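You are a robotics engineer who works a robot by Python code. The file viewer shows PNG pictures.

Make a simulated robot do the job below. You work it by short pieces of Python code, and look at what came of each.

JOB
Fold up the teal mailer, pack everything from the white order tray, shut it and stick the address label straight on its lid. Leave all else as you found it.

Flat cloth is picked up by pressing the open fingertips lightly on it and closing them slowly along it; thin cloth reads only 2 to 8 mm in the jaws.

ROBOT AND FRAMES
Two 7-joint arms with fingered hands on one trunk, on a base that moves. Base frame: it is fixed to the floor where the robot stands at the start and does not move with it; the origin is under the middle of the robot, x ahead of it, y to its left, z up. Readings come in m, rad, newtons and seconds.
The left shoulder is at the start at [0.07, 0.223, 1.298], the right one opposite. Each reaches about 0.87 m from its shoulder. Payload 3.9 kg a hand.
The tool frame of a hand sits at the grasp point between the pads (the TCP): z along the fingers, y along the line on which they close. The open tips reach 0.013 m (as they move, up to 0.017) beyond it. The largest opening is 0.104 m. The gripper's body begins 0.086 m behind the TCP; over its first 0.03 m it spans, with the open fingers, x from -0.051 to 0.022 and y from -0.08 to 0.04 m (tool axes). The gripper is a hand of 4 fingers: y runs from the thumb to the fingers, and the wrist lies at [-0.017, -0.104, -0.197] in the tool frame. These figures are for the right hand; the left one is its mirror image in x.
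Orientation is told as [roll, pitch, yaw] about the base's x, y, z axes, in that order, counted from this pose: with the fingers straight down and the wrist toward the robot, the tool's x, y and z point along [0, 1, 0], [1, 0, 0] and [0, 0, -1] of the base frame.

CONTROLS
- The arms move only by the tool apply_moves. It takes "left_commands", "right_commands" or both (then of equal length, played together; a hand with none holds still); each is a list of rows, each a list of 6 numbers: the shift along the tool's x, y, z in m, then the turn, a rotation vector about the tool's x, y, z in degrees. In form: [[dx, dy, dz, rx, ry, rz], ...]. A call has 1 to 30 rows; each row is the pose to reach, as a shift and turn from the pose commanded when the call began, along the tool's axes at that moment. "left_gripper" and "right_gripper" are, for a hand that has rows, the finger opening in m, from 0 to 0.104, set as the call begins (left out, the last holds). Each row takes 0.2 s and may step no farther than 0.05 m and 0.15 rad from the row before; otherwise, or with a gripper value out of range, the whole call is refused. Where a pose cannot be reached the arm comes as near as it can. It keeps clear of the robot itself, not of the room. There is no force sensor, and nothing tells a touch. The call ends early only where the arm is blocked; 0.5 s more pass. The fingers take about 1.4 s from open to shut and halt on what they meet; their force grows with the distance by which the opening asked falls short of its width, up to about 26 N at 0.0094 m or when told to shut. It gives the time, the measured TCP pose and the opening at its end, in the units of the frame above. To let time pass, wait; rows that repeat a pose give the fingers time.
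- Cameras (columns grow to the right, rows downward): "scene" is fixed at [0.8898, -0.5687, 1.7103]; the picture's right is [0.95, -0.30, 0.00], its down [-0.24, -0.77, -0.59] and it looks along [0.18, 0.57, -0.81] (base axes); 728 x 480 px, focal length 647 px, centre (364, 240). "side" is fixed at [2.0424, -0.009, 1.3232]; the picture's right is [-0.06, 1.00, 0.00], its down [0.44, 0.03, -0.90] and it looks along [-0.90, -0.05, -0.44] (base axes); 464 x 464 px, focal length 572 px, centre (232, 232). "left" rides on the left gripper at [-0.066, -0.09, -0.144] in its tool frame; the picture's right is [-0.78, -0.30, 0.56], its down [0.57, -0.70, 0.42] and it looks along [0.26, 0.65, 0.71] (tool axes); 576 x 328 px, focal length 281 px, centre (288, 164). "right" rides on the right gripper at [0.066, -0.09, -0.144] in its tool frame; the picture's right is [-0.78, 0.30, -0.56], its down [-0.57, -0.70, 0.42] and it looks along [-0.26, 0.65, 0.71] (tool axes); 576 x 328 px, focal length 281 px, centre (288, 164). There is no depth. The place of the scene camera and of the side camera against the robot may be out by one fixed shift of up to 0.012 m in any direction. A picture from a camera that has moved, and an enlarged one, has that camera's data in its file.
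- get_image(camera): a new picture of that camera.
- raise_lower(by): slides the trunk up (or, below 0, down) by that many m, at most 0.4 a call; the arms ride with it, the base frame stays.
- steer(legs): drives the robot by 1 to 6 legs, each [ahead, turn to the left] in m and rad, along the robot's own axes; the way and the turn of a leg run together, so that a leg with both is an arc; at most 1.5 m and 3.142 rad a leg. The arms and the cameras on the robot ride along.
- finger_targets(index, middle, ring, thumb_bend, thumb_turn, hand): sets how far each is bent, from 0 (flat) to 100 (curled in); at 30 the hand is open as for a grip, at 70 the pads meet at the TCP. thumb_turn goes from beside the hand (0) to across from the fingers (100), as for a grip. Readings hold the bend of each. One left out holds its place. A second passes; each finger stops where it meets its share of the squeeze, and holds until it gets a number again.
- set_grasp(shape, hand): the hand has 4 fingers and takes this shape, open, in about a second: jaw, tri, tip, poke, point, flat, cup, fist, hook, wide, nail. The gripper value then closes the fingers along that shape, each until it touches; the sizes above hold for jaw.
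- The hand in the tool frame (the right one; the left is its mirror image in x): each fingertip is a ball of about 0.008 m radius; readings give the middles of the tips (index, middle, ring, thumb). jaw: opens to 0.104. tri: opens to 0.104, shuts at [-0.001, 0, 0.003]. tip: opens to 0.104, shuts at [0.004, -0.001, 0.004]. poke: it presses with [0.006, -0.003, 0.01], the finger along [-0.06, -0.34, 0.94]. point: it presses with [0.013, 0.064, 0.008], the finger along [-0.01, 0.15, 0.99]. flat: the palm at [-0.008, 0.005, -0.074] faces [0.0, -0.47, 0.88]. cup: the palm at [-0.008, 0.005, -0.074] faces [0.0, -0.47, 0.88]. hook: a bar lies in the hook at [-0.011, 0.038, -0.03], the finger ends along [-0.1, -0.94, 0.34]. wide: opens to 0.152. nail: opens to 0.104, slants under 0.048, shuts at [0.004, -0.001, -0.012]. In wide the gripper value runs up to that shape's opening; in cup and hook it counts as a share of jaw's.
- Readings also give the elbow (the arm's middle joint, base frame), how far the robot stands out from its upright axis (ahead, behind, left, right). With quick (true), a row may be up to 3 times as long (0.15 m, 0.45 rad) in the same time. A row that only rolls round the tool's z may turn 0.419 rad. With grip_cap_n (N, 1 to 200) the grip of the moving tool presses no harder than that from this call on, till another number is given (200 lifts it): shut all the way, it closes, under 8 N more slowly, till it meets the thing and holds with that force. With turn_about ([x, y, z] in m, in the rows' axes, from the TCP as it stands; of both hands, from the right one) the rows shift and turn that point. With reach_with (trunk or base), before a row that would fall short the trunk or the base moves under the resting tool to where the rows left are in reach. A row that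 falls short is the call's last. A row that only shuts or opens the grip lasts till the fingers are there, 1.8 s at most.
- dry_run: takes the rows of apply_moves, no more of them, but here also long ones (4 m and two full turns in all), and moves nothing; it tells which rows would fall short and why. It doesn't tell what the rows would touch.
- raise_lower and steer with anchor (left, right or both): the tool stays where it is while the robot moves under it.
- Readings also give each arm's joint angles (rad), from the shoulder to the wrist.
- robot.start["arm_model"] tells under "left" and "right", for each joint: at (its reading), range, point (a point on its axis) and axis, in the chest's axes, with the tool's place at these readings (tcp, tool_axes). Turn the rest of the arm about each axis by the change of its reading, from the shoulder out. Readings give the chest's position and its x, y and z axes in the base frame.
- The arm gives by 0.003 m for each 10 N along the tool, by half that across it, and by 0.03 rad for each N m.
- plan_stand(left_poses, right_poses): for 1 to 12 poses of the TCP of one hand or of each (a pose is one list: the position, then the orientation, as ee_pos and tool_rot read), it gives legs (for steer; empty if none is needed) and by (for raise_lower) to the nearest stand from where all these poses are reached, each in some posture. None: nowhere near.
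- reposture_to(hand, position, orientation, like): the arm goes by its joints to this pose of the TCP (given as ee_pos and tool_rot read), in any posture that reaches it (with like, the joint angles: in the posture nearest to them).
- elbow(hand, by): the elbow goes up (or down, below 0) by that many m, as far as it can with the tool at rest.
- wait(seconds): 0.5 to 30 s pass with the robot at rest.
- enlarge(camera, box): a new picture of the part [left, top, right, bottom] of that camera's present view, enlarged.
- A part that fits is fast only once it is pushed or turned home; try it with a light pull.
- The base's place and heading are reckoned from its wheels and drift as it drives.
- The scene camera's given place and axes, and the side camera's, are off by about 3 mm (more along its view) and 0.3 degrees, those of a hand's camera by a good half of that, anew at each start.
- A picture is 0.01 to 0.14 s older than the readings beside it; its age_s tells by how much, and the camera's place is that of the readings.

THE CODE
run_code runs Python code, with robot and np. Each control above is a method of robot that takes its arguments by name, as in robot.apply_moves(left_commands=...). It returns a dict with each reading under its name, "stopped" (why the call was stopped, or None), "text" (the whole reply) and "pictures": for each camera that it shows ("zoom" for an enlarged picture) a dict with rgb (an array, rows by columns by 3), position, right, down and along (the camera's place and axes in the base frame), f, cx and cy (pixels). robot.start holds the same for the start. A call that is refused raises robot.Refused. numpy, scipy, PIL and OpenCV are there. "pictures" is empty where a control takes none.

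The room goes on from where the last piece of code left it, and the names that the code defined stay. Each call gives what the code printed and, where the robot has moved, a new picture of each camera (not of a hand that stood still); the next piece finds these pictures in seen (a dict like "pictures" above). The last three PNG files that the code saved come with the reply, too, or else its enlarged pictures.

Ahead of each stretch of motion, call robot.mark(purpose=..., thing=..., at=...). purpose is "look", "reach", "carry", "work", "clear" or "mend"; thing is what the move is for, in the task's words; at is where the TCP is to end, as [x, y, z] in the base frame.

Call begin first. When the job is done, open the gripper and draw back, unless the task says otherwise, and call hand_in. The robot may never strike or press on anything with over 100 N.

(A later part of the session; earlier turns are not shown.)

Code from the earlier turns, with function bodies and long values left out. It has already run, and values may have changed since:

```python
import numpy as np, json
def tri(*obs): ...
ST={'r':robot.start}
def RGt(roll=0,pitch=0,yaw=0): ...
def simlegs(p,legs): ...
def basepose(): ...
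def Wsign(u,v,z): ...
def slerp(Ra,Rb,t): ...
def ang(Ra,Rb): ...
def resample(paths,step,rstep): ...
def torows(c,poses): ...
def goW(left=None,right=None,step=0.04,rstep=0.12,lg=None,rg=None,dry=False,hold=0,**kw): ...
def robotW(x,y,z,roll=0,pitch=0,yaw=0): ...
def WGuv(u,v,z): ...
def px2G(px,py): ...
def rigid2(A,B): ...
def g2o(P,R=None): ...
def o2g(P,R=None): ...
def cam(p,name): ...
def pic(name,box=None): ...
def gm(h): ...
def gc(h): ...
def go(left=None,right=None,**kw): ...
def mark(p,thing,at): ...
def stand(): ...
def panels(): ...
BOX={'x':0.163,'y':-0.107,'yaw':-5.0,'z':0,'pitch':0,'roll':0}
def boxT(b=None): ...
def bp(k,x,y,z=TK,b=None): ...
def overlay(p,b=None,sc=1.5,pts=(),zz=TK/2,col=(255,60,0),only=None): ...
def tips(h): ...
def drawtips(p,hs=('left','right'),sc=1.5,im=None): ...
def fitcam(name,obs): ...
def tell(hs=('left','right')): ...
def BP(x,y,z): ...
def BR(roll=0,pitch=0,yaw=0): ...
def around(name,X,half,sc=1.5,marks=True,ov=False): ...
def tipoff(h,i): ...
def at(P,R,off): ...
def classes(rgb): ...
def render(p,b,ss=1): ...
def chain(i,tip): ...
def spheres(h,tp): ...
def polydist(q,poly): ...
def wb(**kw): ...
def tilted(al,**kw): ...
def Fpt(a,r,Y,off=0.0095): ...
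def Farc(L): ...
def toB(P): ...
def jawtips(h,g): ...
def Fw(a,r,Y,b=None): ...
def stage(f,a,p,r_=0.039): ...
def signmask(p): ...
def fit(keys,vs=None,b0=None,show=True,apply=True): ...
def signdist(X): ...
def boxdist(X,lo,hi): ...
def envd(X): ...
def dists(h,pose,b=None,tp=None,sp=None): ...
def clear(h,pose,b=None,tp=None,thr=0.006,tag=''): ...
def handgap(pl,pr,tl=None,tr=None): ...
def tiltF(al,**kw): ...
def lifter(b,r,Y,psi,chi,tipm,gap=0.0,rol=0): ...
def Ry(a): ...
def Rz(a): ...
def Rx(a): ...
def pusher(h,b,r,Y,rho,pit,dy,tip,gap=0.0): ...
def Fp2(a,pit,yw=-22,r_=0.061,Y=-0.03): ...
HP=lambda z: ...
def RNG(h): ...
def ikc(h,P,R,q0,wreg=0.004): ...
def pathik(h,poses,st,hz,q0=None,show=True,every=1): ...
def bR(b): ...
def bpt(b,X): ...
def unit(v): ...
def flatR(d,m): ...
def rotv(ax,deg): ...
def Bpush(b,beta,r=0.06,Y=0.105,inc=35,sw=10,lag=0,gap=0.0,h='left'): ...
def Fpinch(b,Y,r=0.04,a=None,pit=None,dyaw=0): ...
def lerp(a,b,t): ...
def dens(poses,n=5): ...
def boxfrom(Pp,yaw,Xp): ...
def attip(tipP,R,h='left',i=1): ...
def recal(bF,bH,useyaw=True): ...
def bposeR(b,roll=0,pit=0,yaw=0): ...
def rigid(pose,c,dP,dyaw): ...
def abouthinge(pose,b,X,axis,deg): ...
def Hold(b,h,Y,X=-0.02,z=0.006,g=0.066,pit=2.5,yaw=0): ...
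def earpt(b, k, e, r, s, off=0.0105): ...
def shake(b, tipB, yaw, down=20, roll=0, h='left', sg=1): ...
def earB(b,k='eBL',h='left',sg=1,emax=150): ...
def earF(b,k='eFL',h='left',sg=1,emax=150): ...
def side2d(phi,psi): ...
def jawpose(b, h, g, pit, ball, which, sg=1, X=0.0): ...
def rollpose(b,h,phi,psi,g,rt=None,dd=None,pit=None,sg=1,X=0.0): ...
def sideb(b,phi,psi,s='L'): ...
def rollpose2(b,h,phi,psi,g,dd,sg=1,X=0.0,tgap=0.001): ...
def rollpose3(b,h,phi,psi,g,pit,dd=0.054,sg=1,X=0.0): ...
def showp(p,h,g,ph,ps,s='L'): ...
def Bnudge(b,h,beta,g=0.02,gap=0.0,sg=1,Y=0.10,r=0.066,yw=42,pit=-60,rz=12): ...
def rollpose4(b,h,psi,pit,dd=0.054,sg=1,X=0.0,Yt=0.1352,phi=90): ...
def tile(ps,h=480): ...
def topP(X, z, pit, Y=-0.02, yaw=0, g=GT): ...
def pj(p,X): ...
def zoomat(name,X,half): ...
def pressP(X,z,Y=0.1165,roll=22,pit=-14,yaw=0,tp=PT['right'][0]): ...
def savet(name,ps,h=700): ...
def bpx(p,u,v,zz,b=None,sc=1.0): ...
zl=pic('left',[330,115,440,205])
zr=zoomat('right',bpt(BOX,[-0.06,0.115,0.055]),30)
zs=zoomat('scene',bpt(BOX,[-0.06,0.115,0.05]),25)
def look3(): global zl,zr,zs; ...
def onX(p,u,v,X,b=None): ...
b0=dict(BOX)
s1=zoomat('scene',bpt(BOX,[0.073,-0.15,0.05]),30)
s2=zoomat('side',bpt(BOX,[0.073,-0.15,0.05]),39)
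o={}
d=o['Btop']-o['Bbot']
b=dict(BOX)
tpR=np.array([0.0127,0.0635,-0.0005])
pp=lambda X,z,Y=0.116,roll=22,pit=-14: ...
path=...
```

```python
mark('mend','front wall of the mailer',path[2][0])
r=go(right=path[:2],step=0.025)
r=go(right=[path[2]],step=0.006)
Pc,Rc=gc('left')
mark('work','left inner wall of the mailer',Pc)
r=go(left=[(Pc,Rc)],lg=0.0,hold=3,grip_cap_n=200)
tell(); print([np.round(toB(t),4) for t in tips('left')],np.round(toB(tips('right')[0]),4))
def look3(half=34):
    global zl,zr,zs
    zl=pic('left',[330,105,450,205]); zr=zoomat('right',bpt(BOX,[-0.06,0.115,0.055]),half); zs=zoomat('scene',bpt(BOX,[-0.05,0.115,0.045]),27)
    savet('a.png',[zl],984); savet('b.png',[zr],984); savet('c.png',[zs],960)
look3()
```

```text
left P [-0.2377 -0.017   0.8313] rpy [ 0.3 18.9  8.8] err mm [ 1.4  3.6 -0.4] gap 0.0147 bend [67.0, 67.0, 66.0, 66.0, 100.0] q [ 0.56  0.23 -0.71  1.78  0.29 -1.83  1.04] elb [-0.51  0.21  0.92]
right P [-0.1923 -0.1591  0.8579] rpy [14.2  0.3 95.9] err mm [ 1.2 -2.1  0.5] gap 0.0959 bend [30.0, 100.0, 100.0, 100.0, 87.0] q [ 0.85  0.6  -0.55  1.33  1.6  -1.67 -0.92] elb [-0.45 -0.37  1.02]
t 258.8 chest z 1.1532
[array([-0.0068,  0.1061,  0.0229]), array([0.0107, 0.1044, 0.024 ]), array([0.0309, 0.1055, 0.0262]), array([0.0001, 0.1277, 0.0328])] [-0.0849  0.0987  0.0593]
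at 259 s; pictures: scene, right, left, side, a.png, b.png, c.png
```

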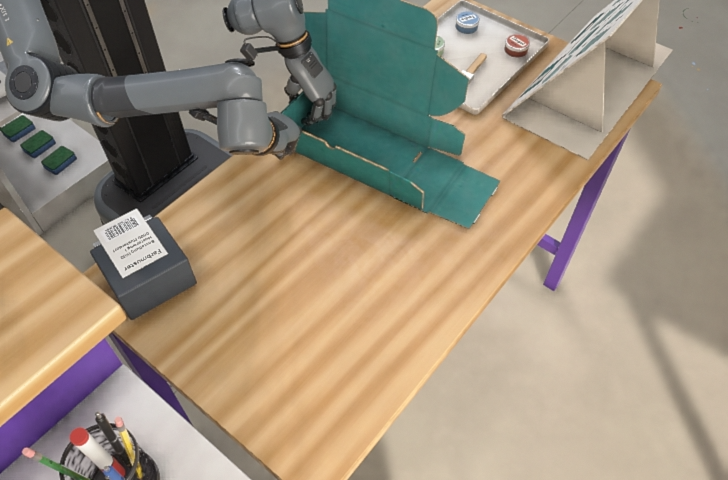

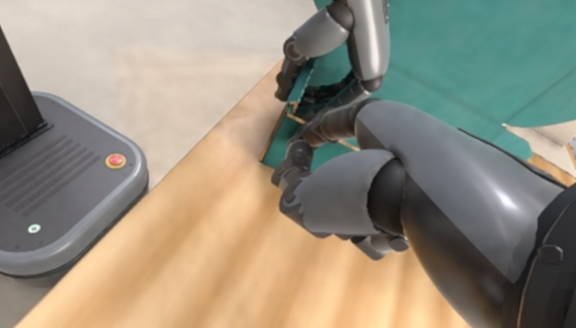

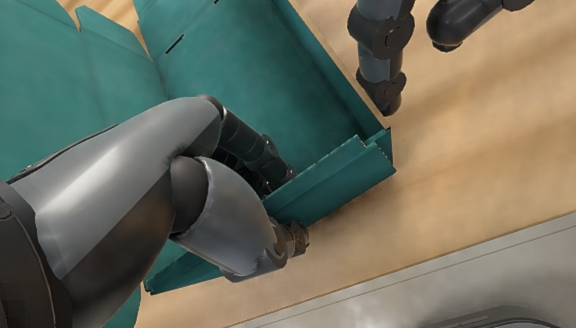

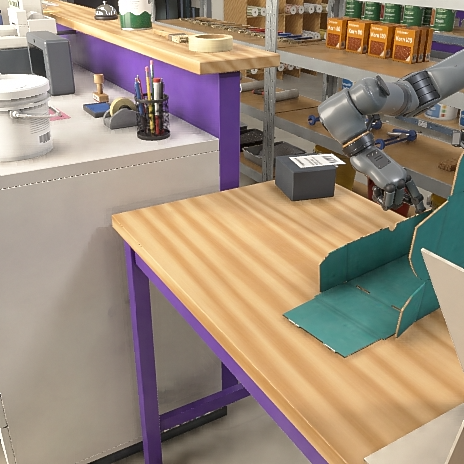

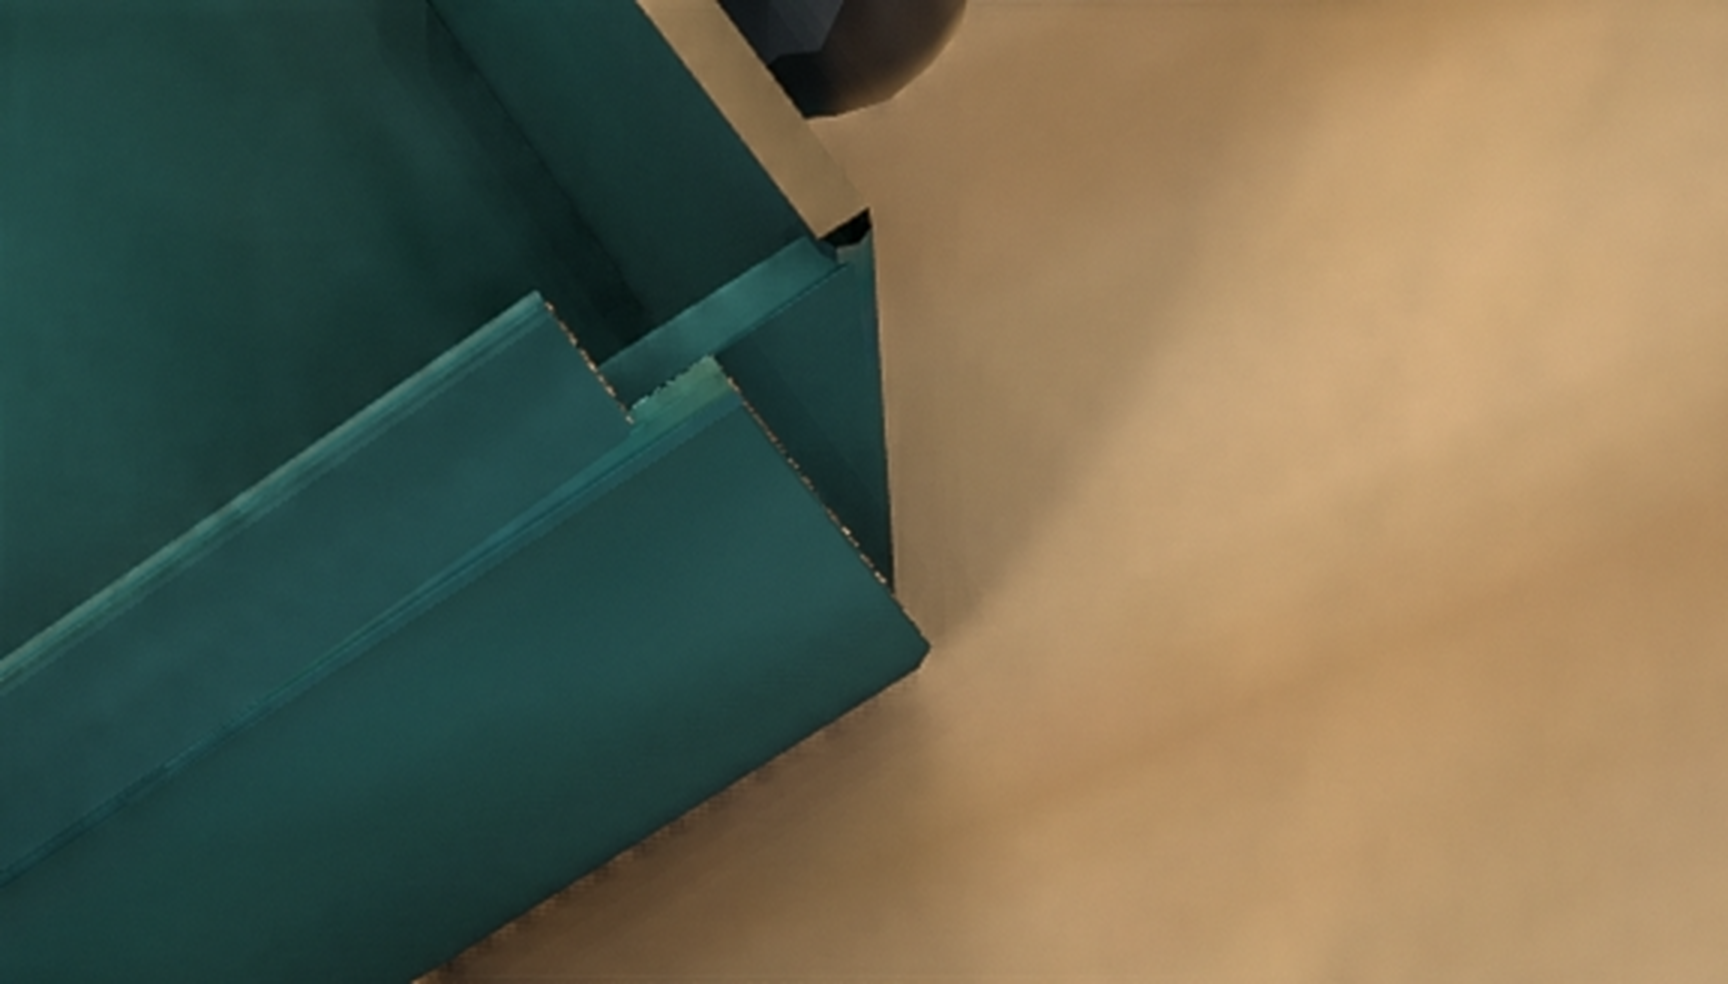

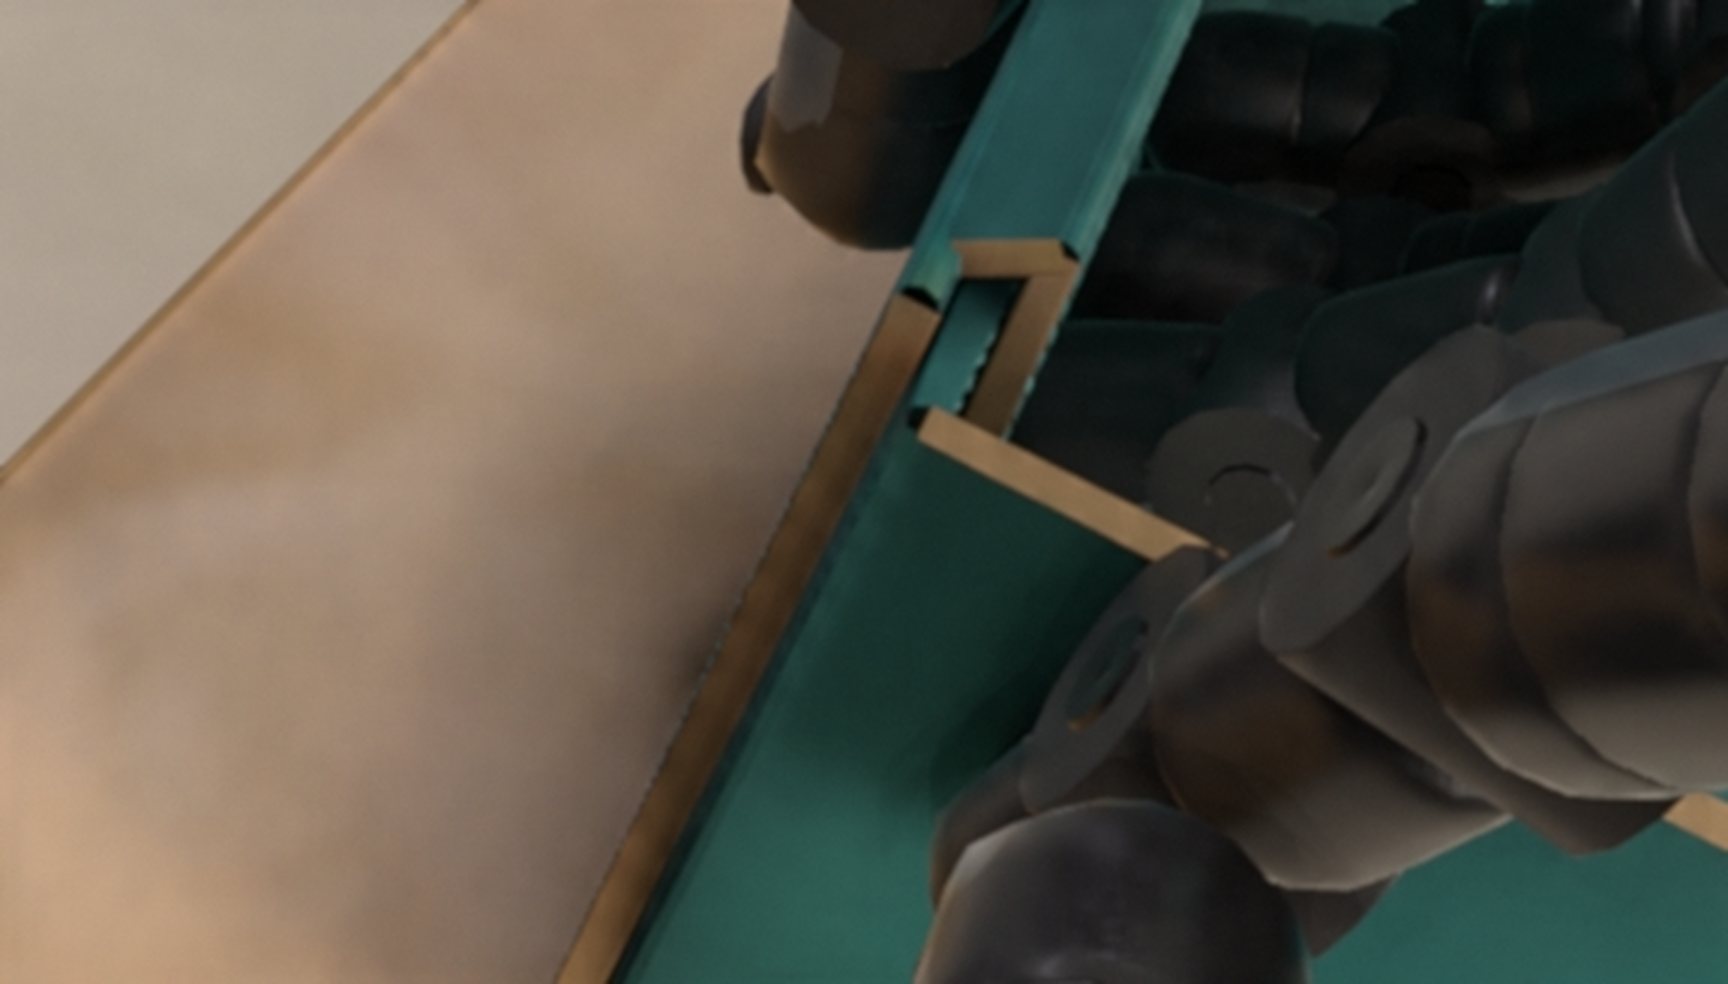

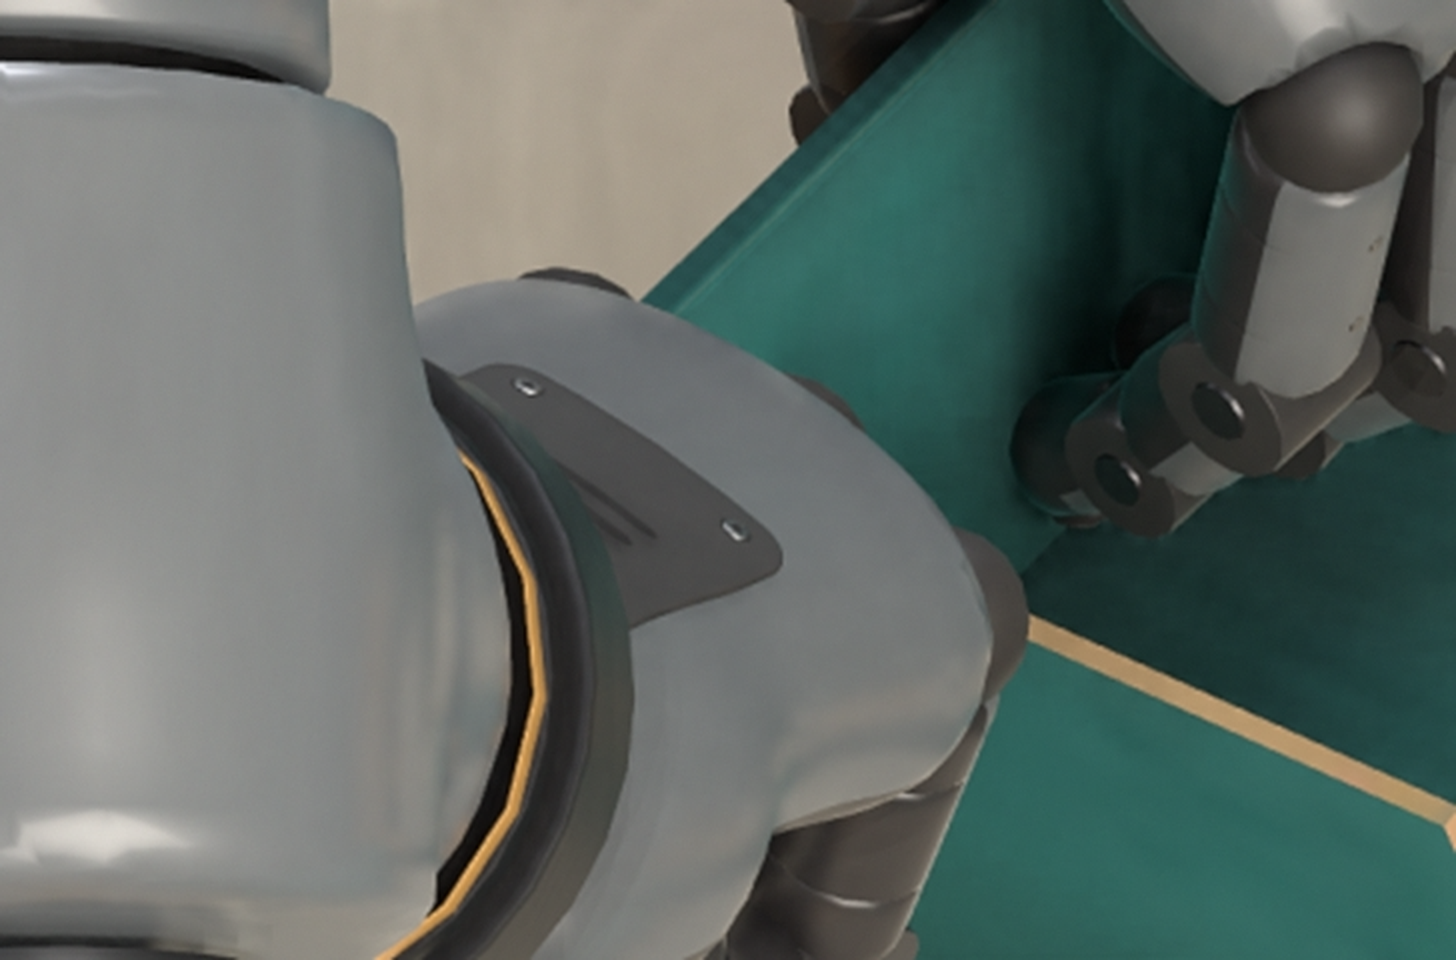

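```python
def prof(pts,pa=None,pb=None):
    o={}
    for k,(a,c) in pts.items():
        X,e=tri((pa or zl,a[0]/3,a[1]/3),(pb or zr,c[0]/3,c[1]/3)); o[k]=toB(X); print(k,np.round(o[k],4),round(e,4))
    if 'Sin' in o: d=o['Sin']-o['Sout']; print('spine tilt',np.degrees(np.arctan2(d[2],-d[1])),'Itop-Oout z',o['Itop'][2]-o['Oout'][2])
    if 'Fout' in o: print('F',90-np.degrees(np.arctan2(o['Oout'][0]-o['Fout'][0],0.073)))
    return o
o=prof(dict(Fout=((869,207),(917,437)),Fin=((818,238),(932,407)),Oout=((742,400),(897,293)),Oin=((712,356),(938,314)),Sout=((631,425),(952,241)),Sin=((548,305),(1058,240)),Itop=((535,290),(1078,263))))
print(onX(zl,930/3,648/3,o['Oout'][0]))
```

```text
Fout [-0.0782  0.1148  0.0761] 0.0003
Fin [-0.0758  0.1148  0.0763] 0.0003
Oout [-0.0695  0.1191  0.0766] 0.0004
Oin [-0.0694  0.1167  0.0766] 0.0004
Sout [-0.0651  0.1178  0.0778] 0.0004
Sin [-0.0651  0.1126  0.0812] 0.0001
Itop [-0.0649  0.1113  0.0803] 0.0002
spine tilt 33.59318682258279 Itop-Oout z 0.003686811472723983
F 83.2046523476704
[-0.0695  0.1511  0.1818]
at 259 s; pictures: none, as the robot has not moved
```

```python
p=pp(-0.068,0.062,0.100,14,0)
mark('mend','front wall of the mailer',p[0])
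r=go(right=[p],step=0.004)
tell(); print([np.round(toB(t),4) for t in tips('left')],np.round(toB(tips('right')[0]),4))
look3()
```

```text
left P [-0.2387 -0.0144  0.8331] rpy [ 0.7 18.6  9.1] err mm [0.5 6.1 1.4] gap 0.0132 bend [69.0, 68.0, 67.0, 66.0, 100.0] q [ 0.56  0.23 -0.7   1.78  0.28 -1.84  1.04] elb [-0.51  0.22  0.92]
right P [-0.1922 -0.1511  0.862 ] rpy [14.3 -0.1 95.7] err mm [ 2.6 -7.   2.6] gap 0.0959 bend [33.0, 100.0, 100.0, 100.0, 87.0] q [ 0.85  0.59 -0.55  1.34  1.6  -1.67 -0.9 ] elb [-0.45 -0.37  1.02]
t 260.1 chest z 1.1521
[array([-0.0057,  0.1065,  0.0259]), array([0.0138, 0.1063, 0.0266]), array([0.0328, 0.1065, 0.0292]), array([0.0037, 0.1293, 0.0344])] [-0.082   0.0976  0.0617]
at 260 s; pictures: scene, right, side, a.png, b.png, c.png
```

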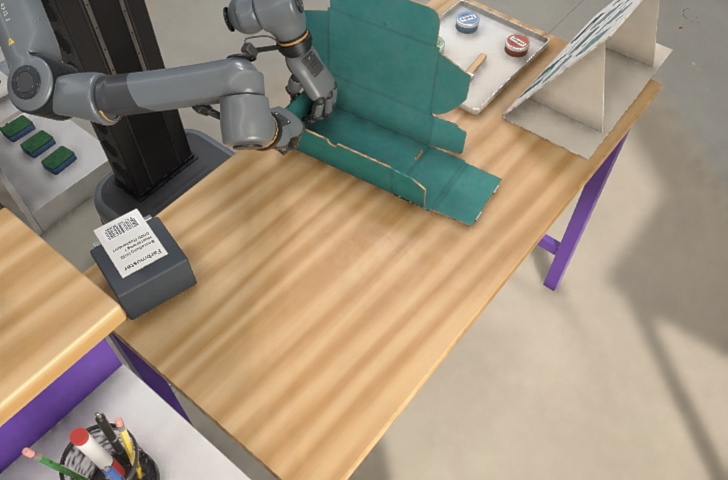

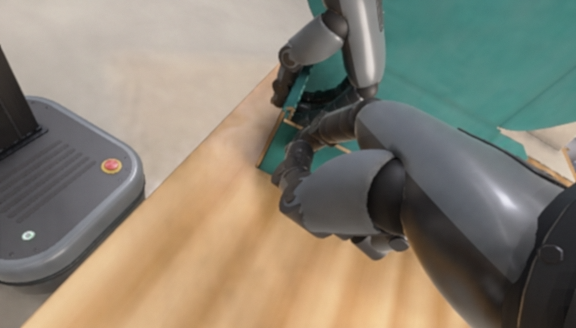

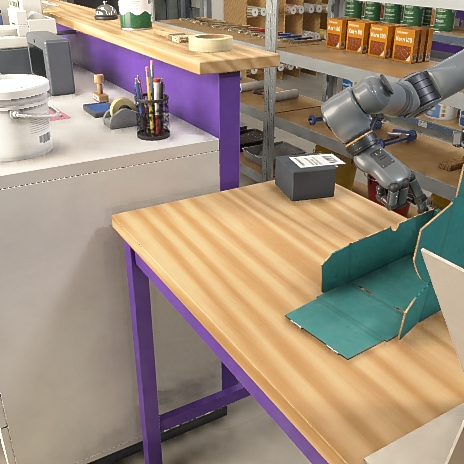

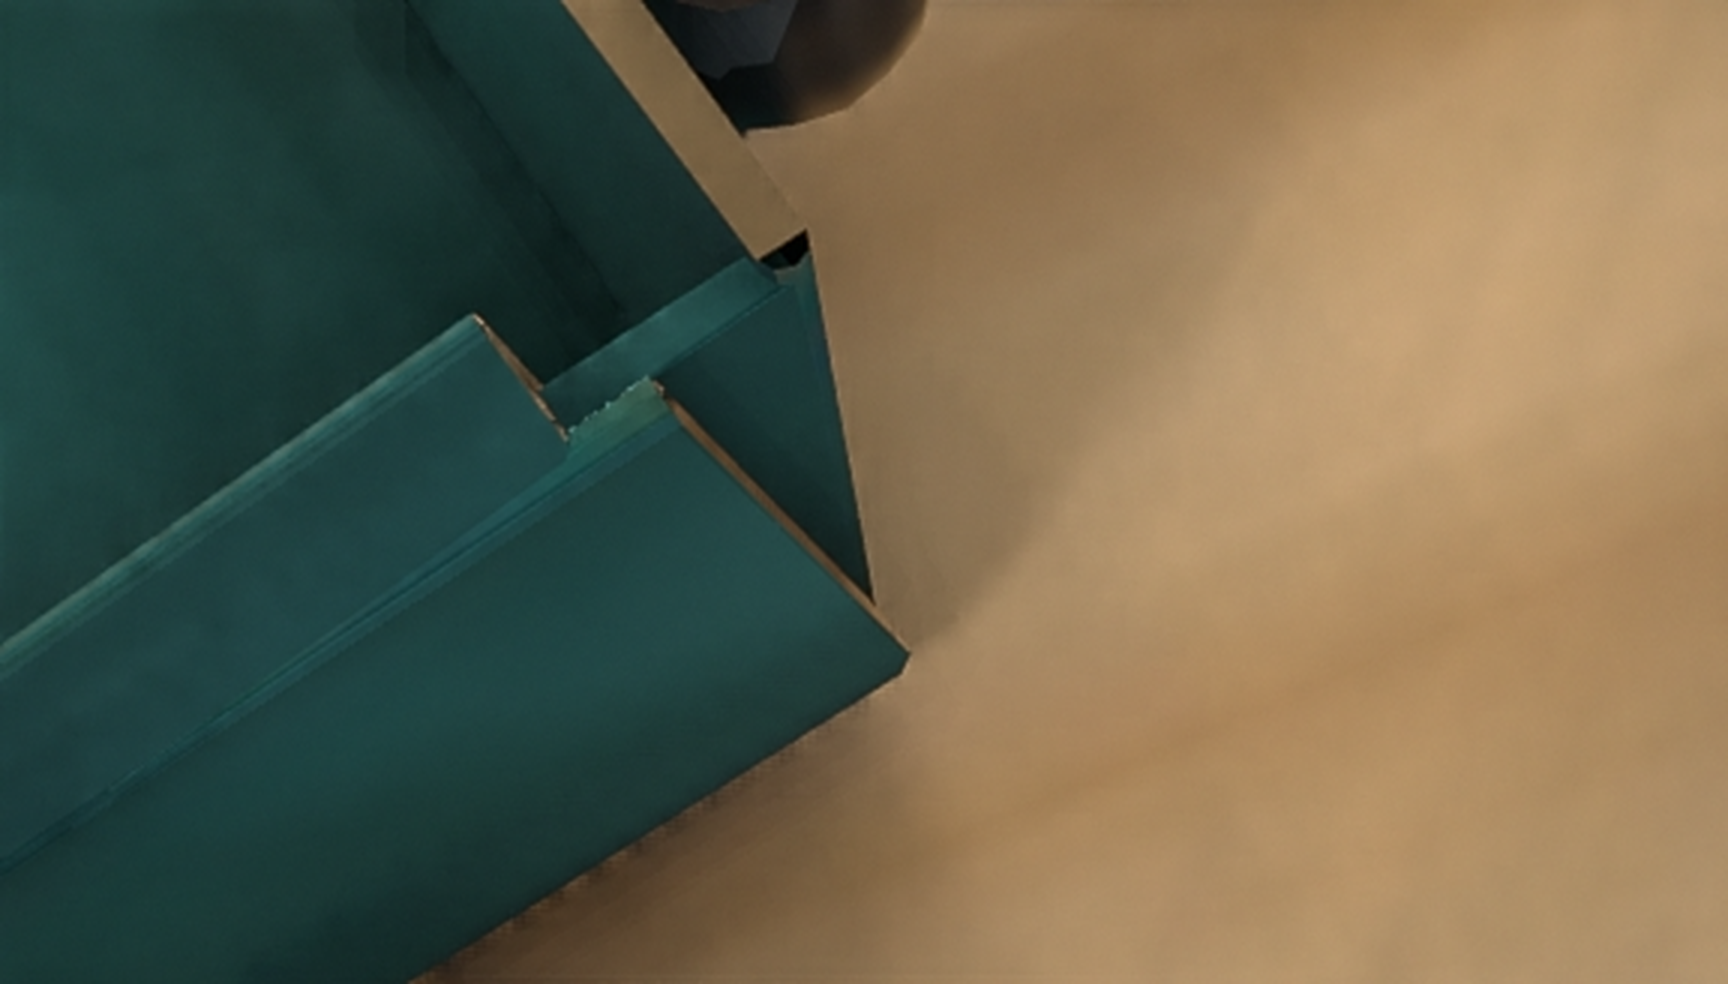

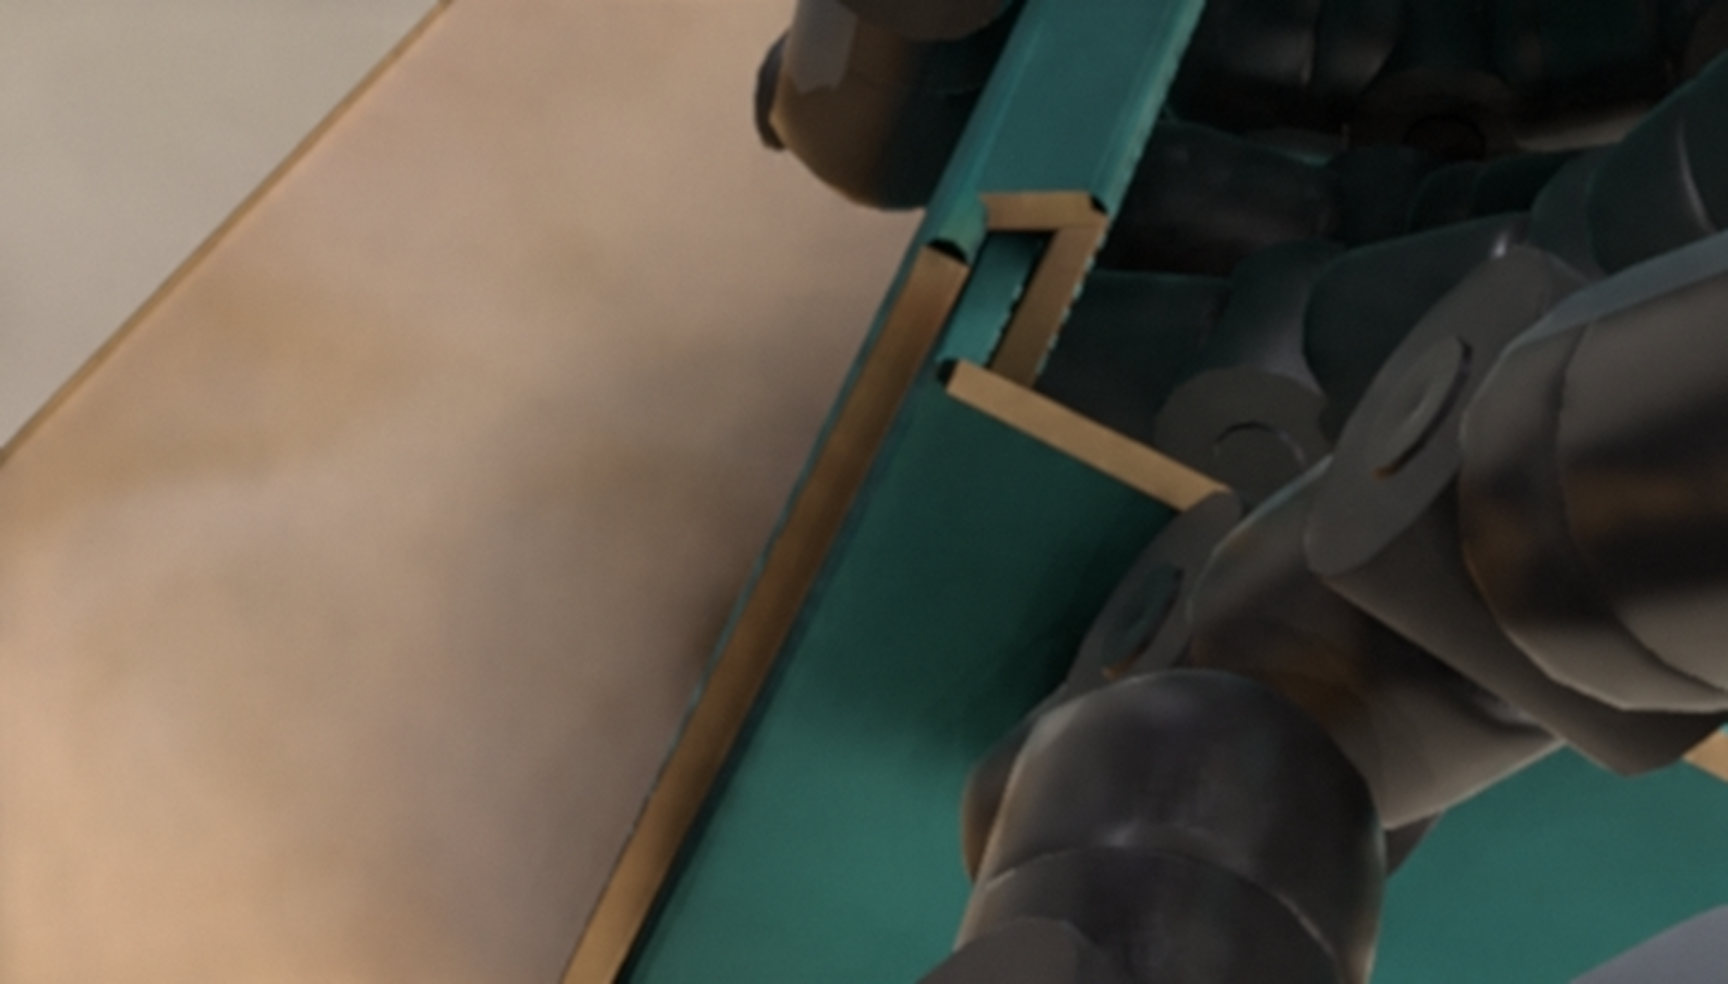

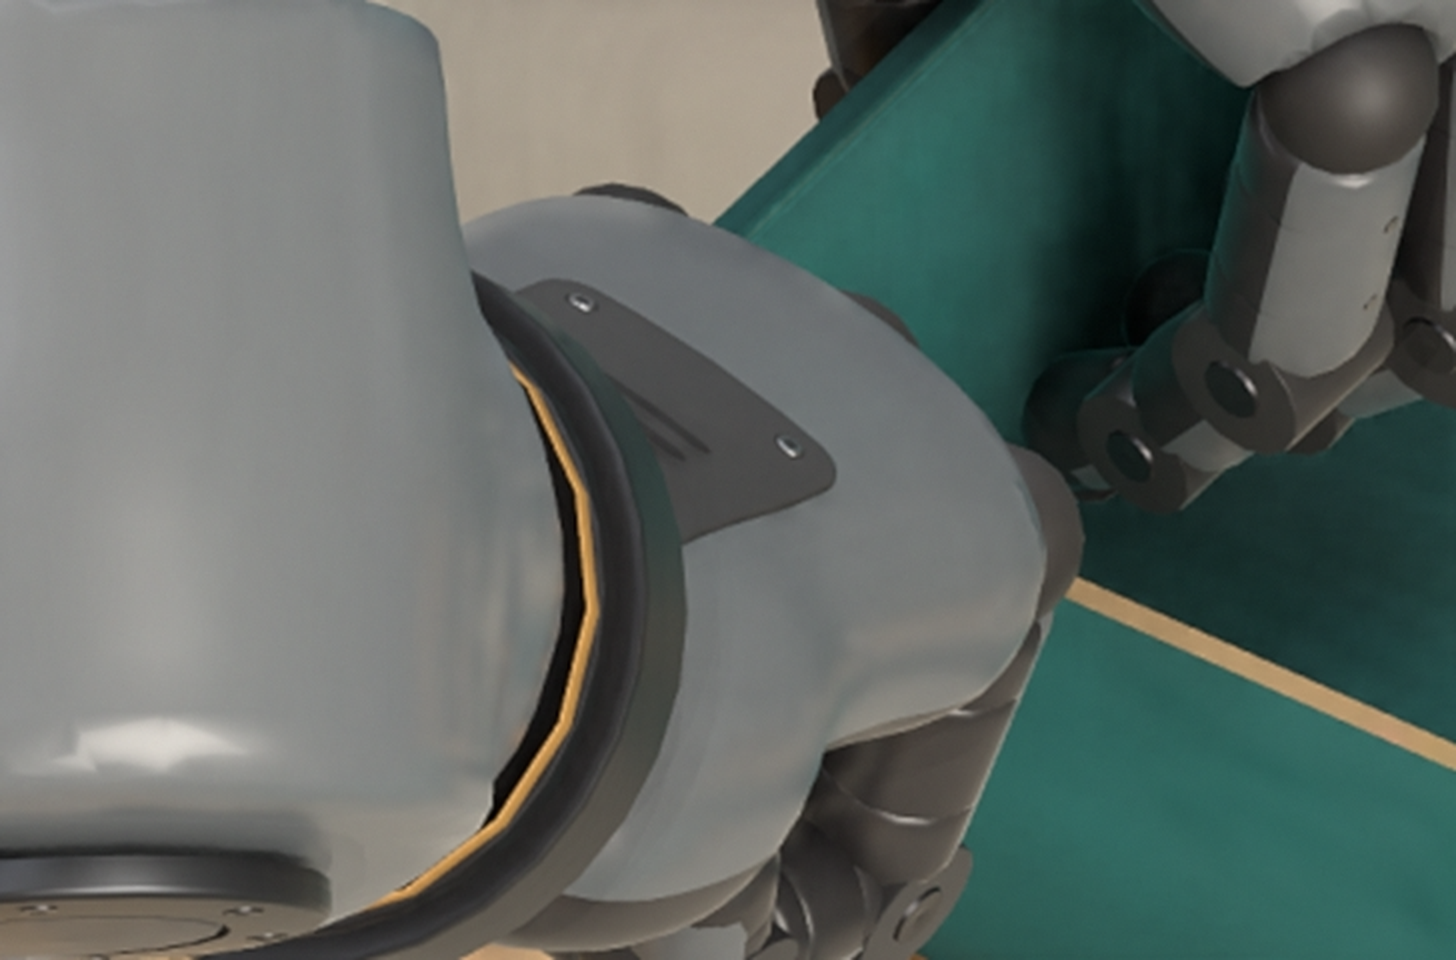

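```python
Pc,Rc=gc('left')
pR=pp(-0.086,0.062,0.100,14,0)
mark('mend','front wall of the mailer',pR[0])
r=go(right=[pR],step=0.009)
pin=(Pc+[0.003,0,-0.009],Rc)
r=go(left=[(Pc,Rc),(Pc+[0.001,0,-0.003],Rc),pin],lg=0.052,step=0.002)
tell(); print([np.round(toB(t),4) for t in tips('left')],np.round(toB(tips('right')[0]),4))
look3()
```

```text
left P [-0.2349 -0.0207  0.8264] rpy [-0.1 18.6  8.6] err mm [ 1.3 -0.1  3.7] gap 0.0535 bend [50.0, 50.0, 49.0, 49.0, 100.0] q [ 0.56  0.22 -0.71  1.75  0.28 -1.81  1.04] elb [-0.51  0.22  0.92]
right P [-0.1921 -0.162   0.8612] rpy [14.2  0.3 96.1] err mm [ 0.8 -0.   1.8] gap 0.0002 bend [29.0, 100.0, 100.0, 100.0, 87.0] q [ 0.85  0.6  -0.55  1.33  1.6  -1.68 -0.92] elb [-0.45 -0.37  1.02]
t 262.5 chest z 1.1526
[array([-0.012 ,  0.0838,  0.0106]), array([0.0078, 0.0844, 0.0103]), array([0.0301, 0.0831, 0.0143]), array([-0.006 ,  0.1495,  0.0339])] [-0.0865  0.0991  0.063 ]
at 262 s; pictures: scene, right, left, side, a.png, b.png, c.png
```

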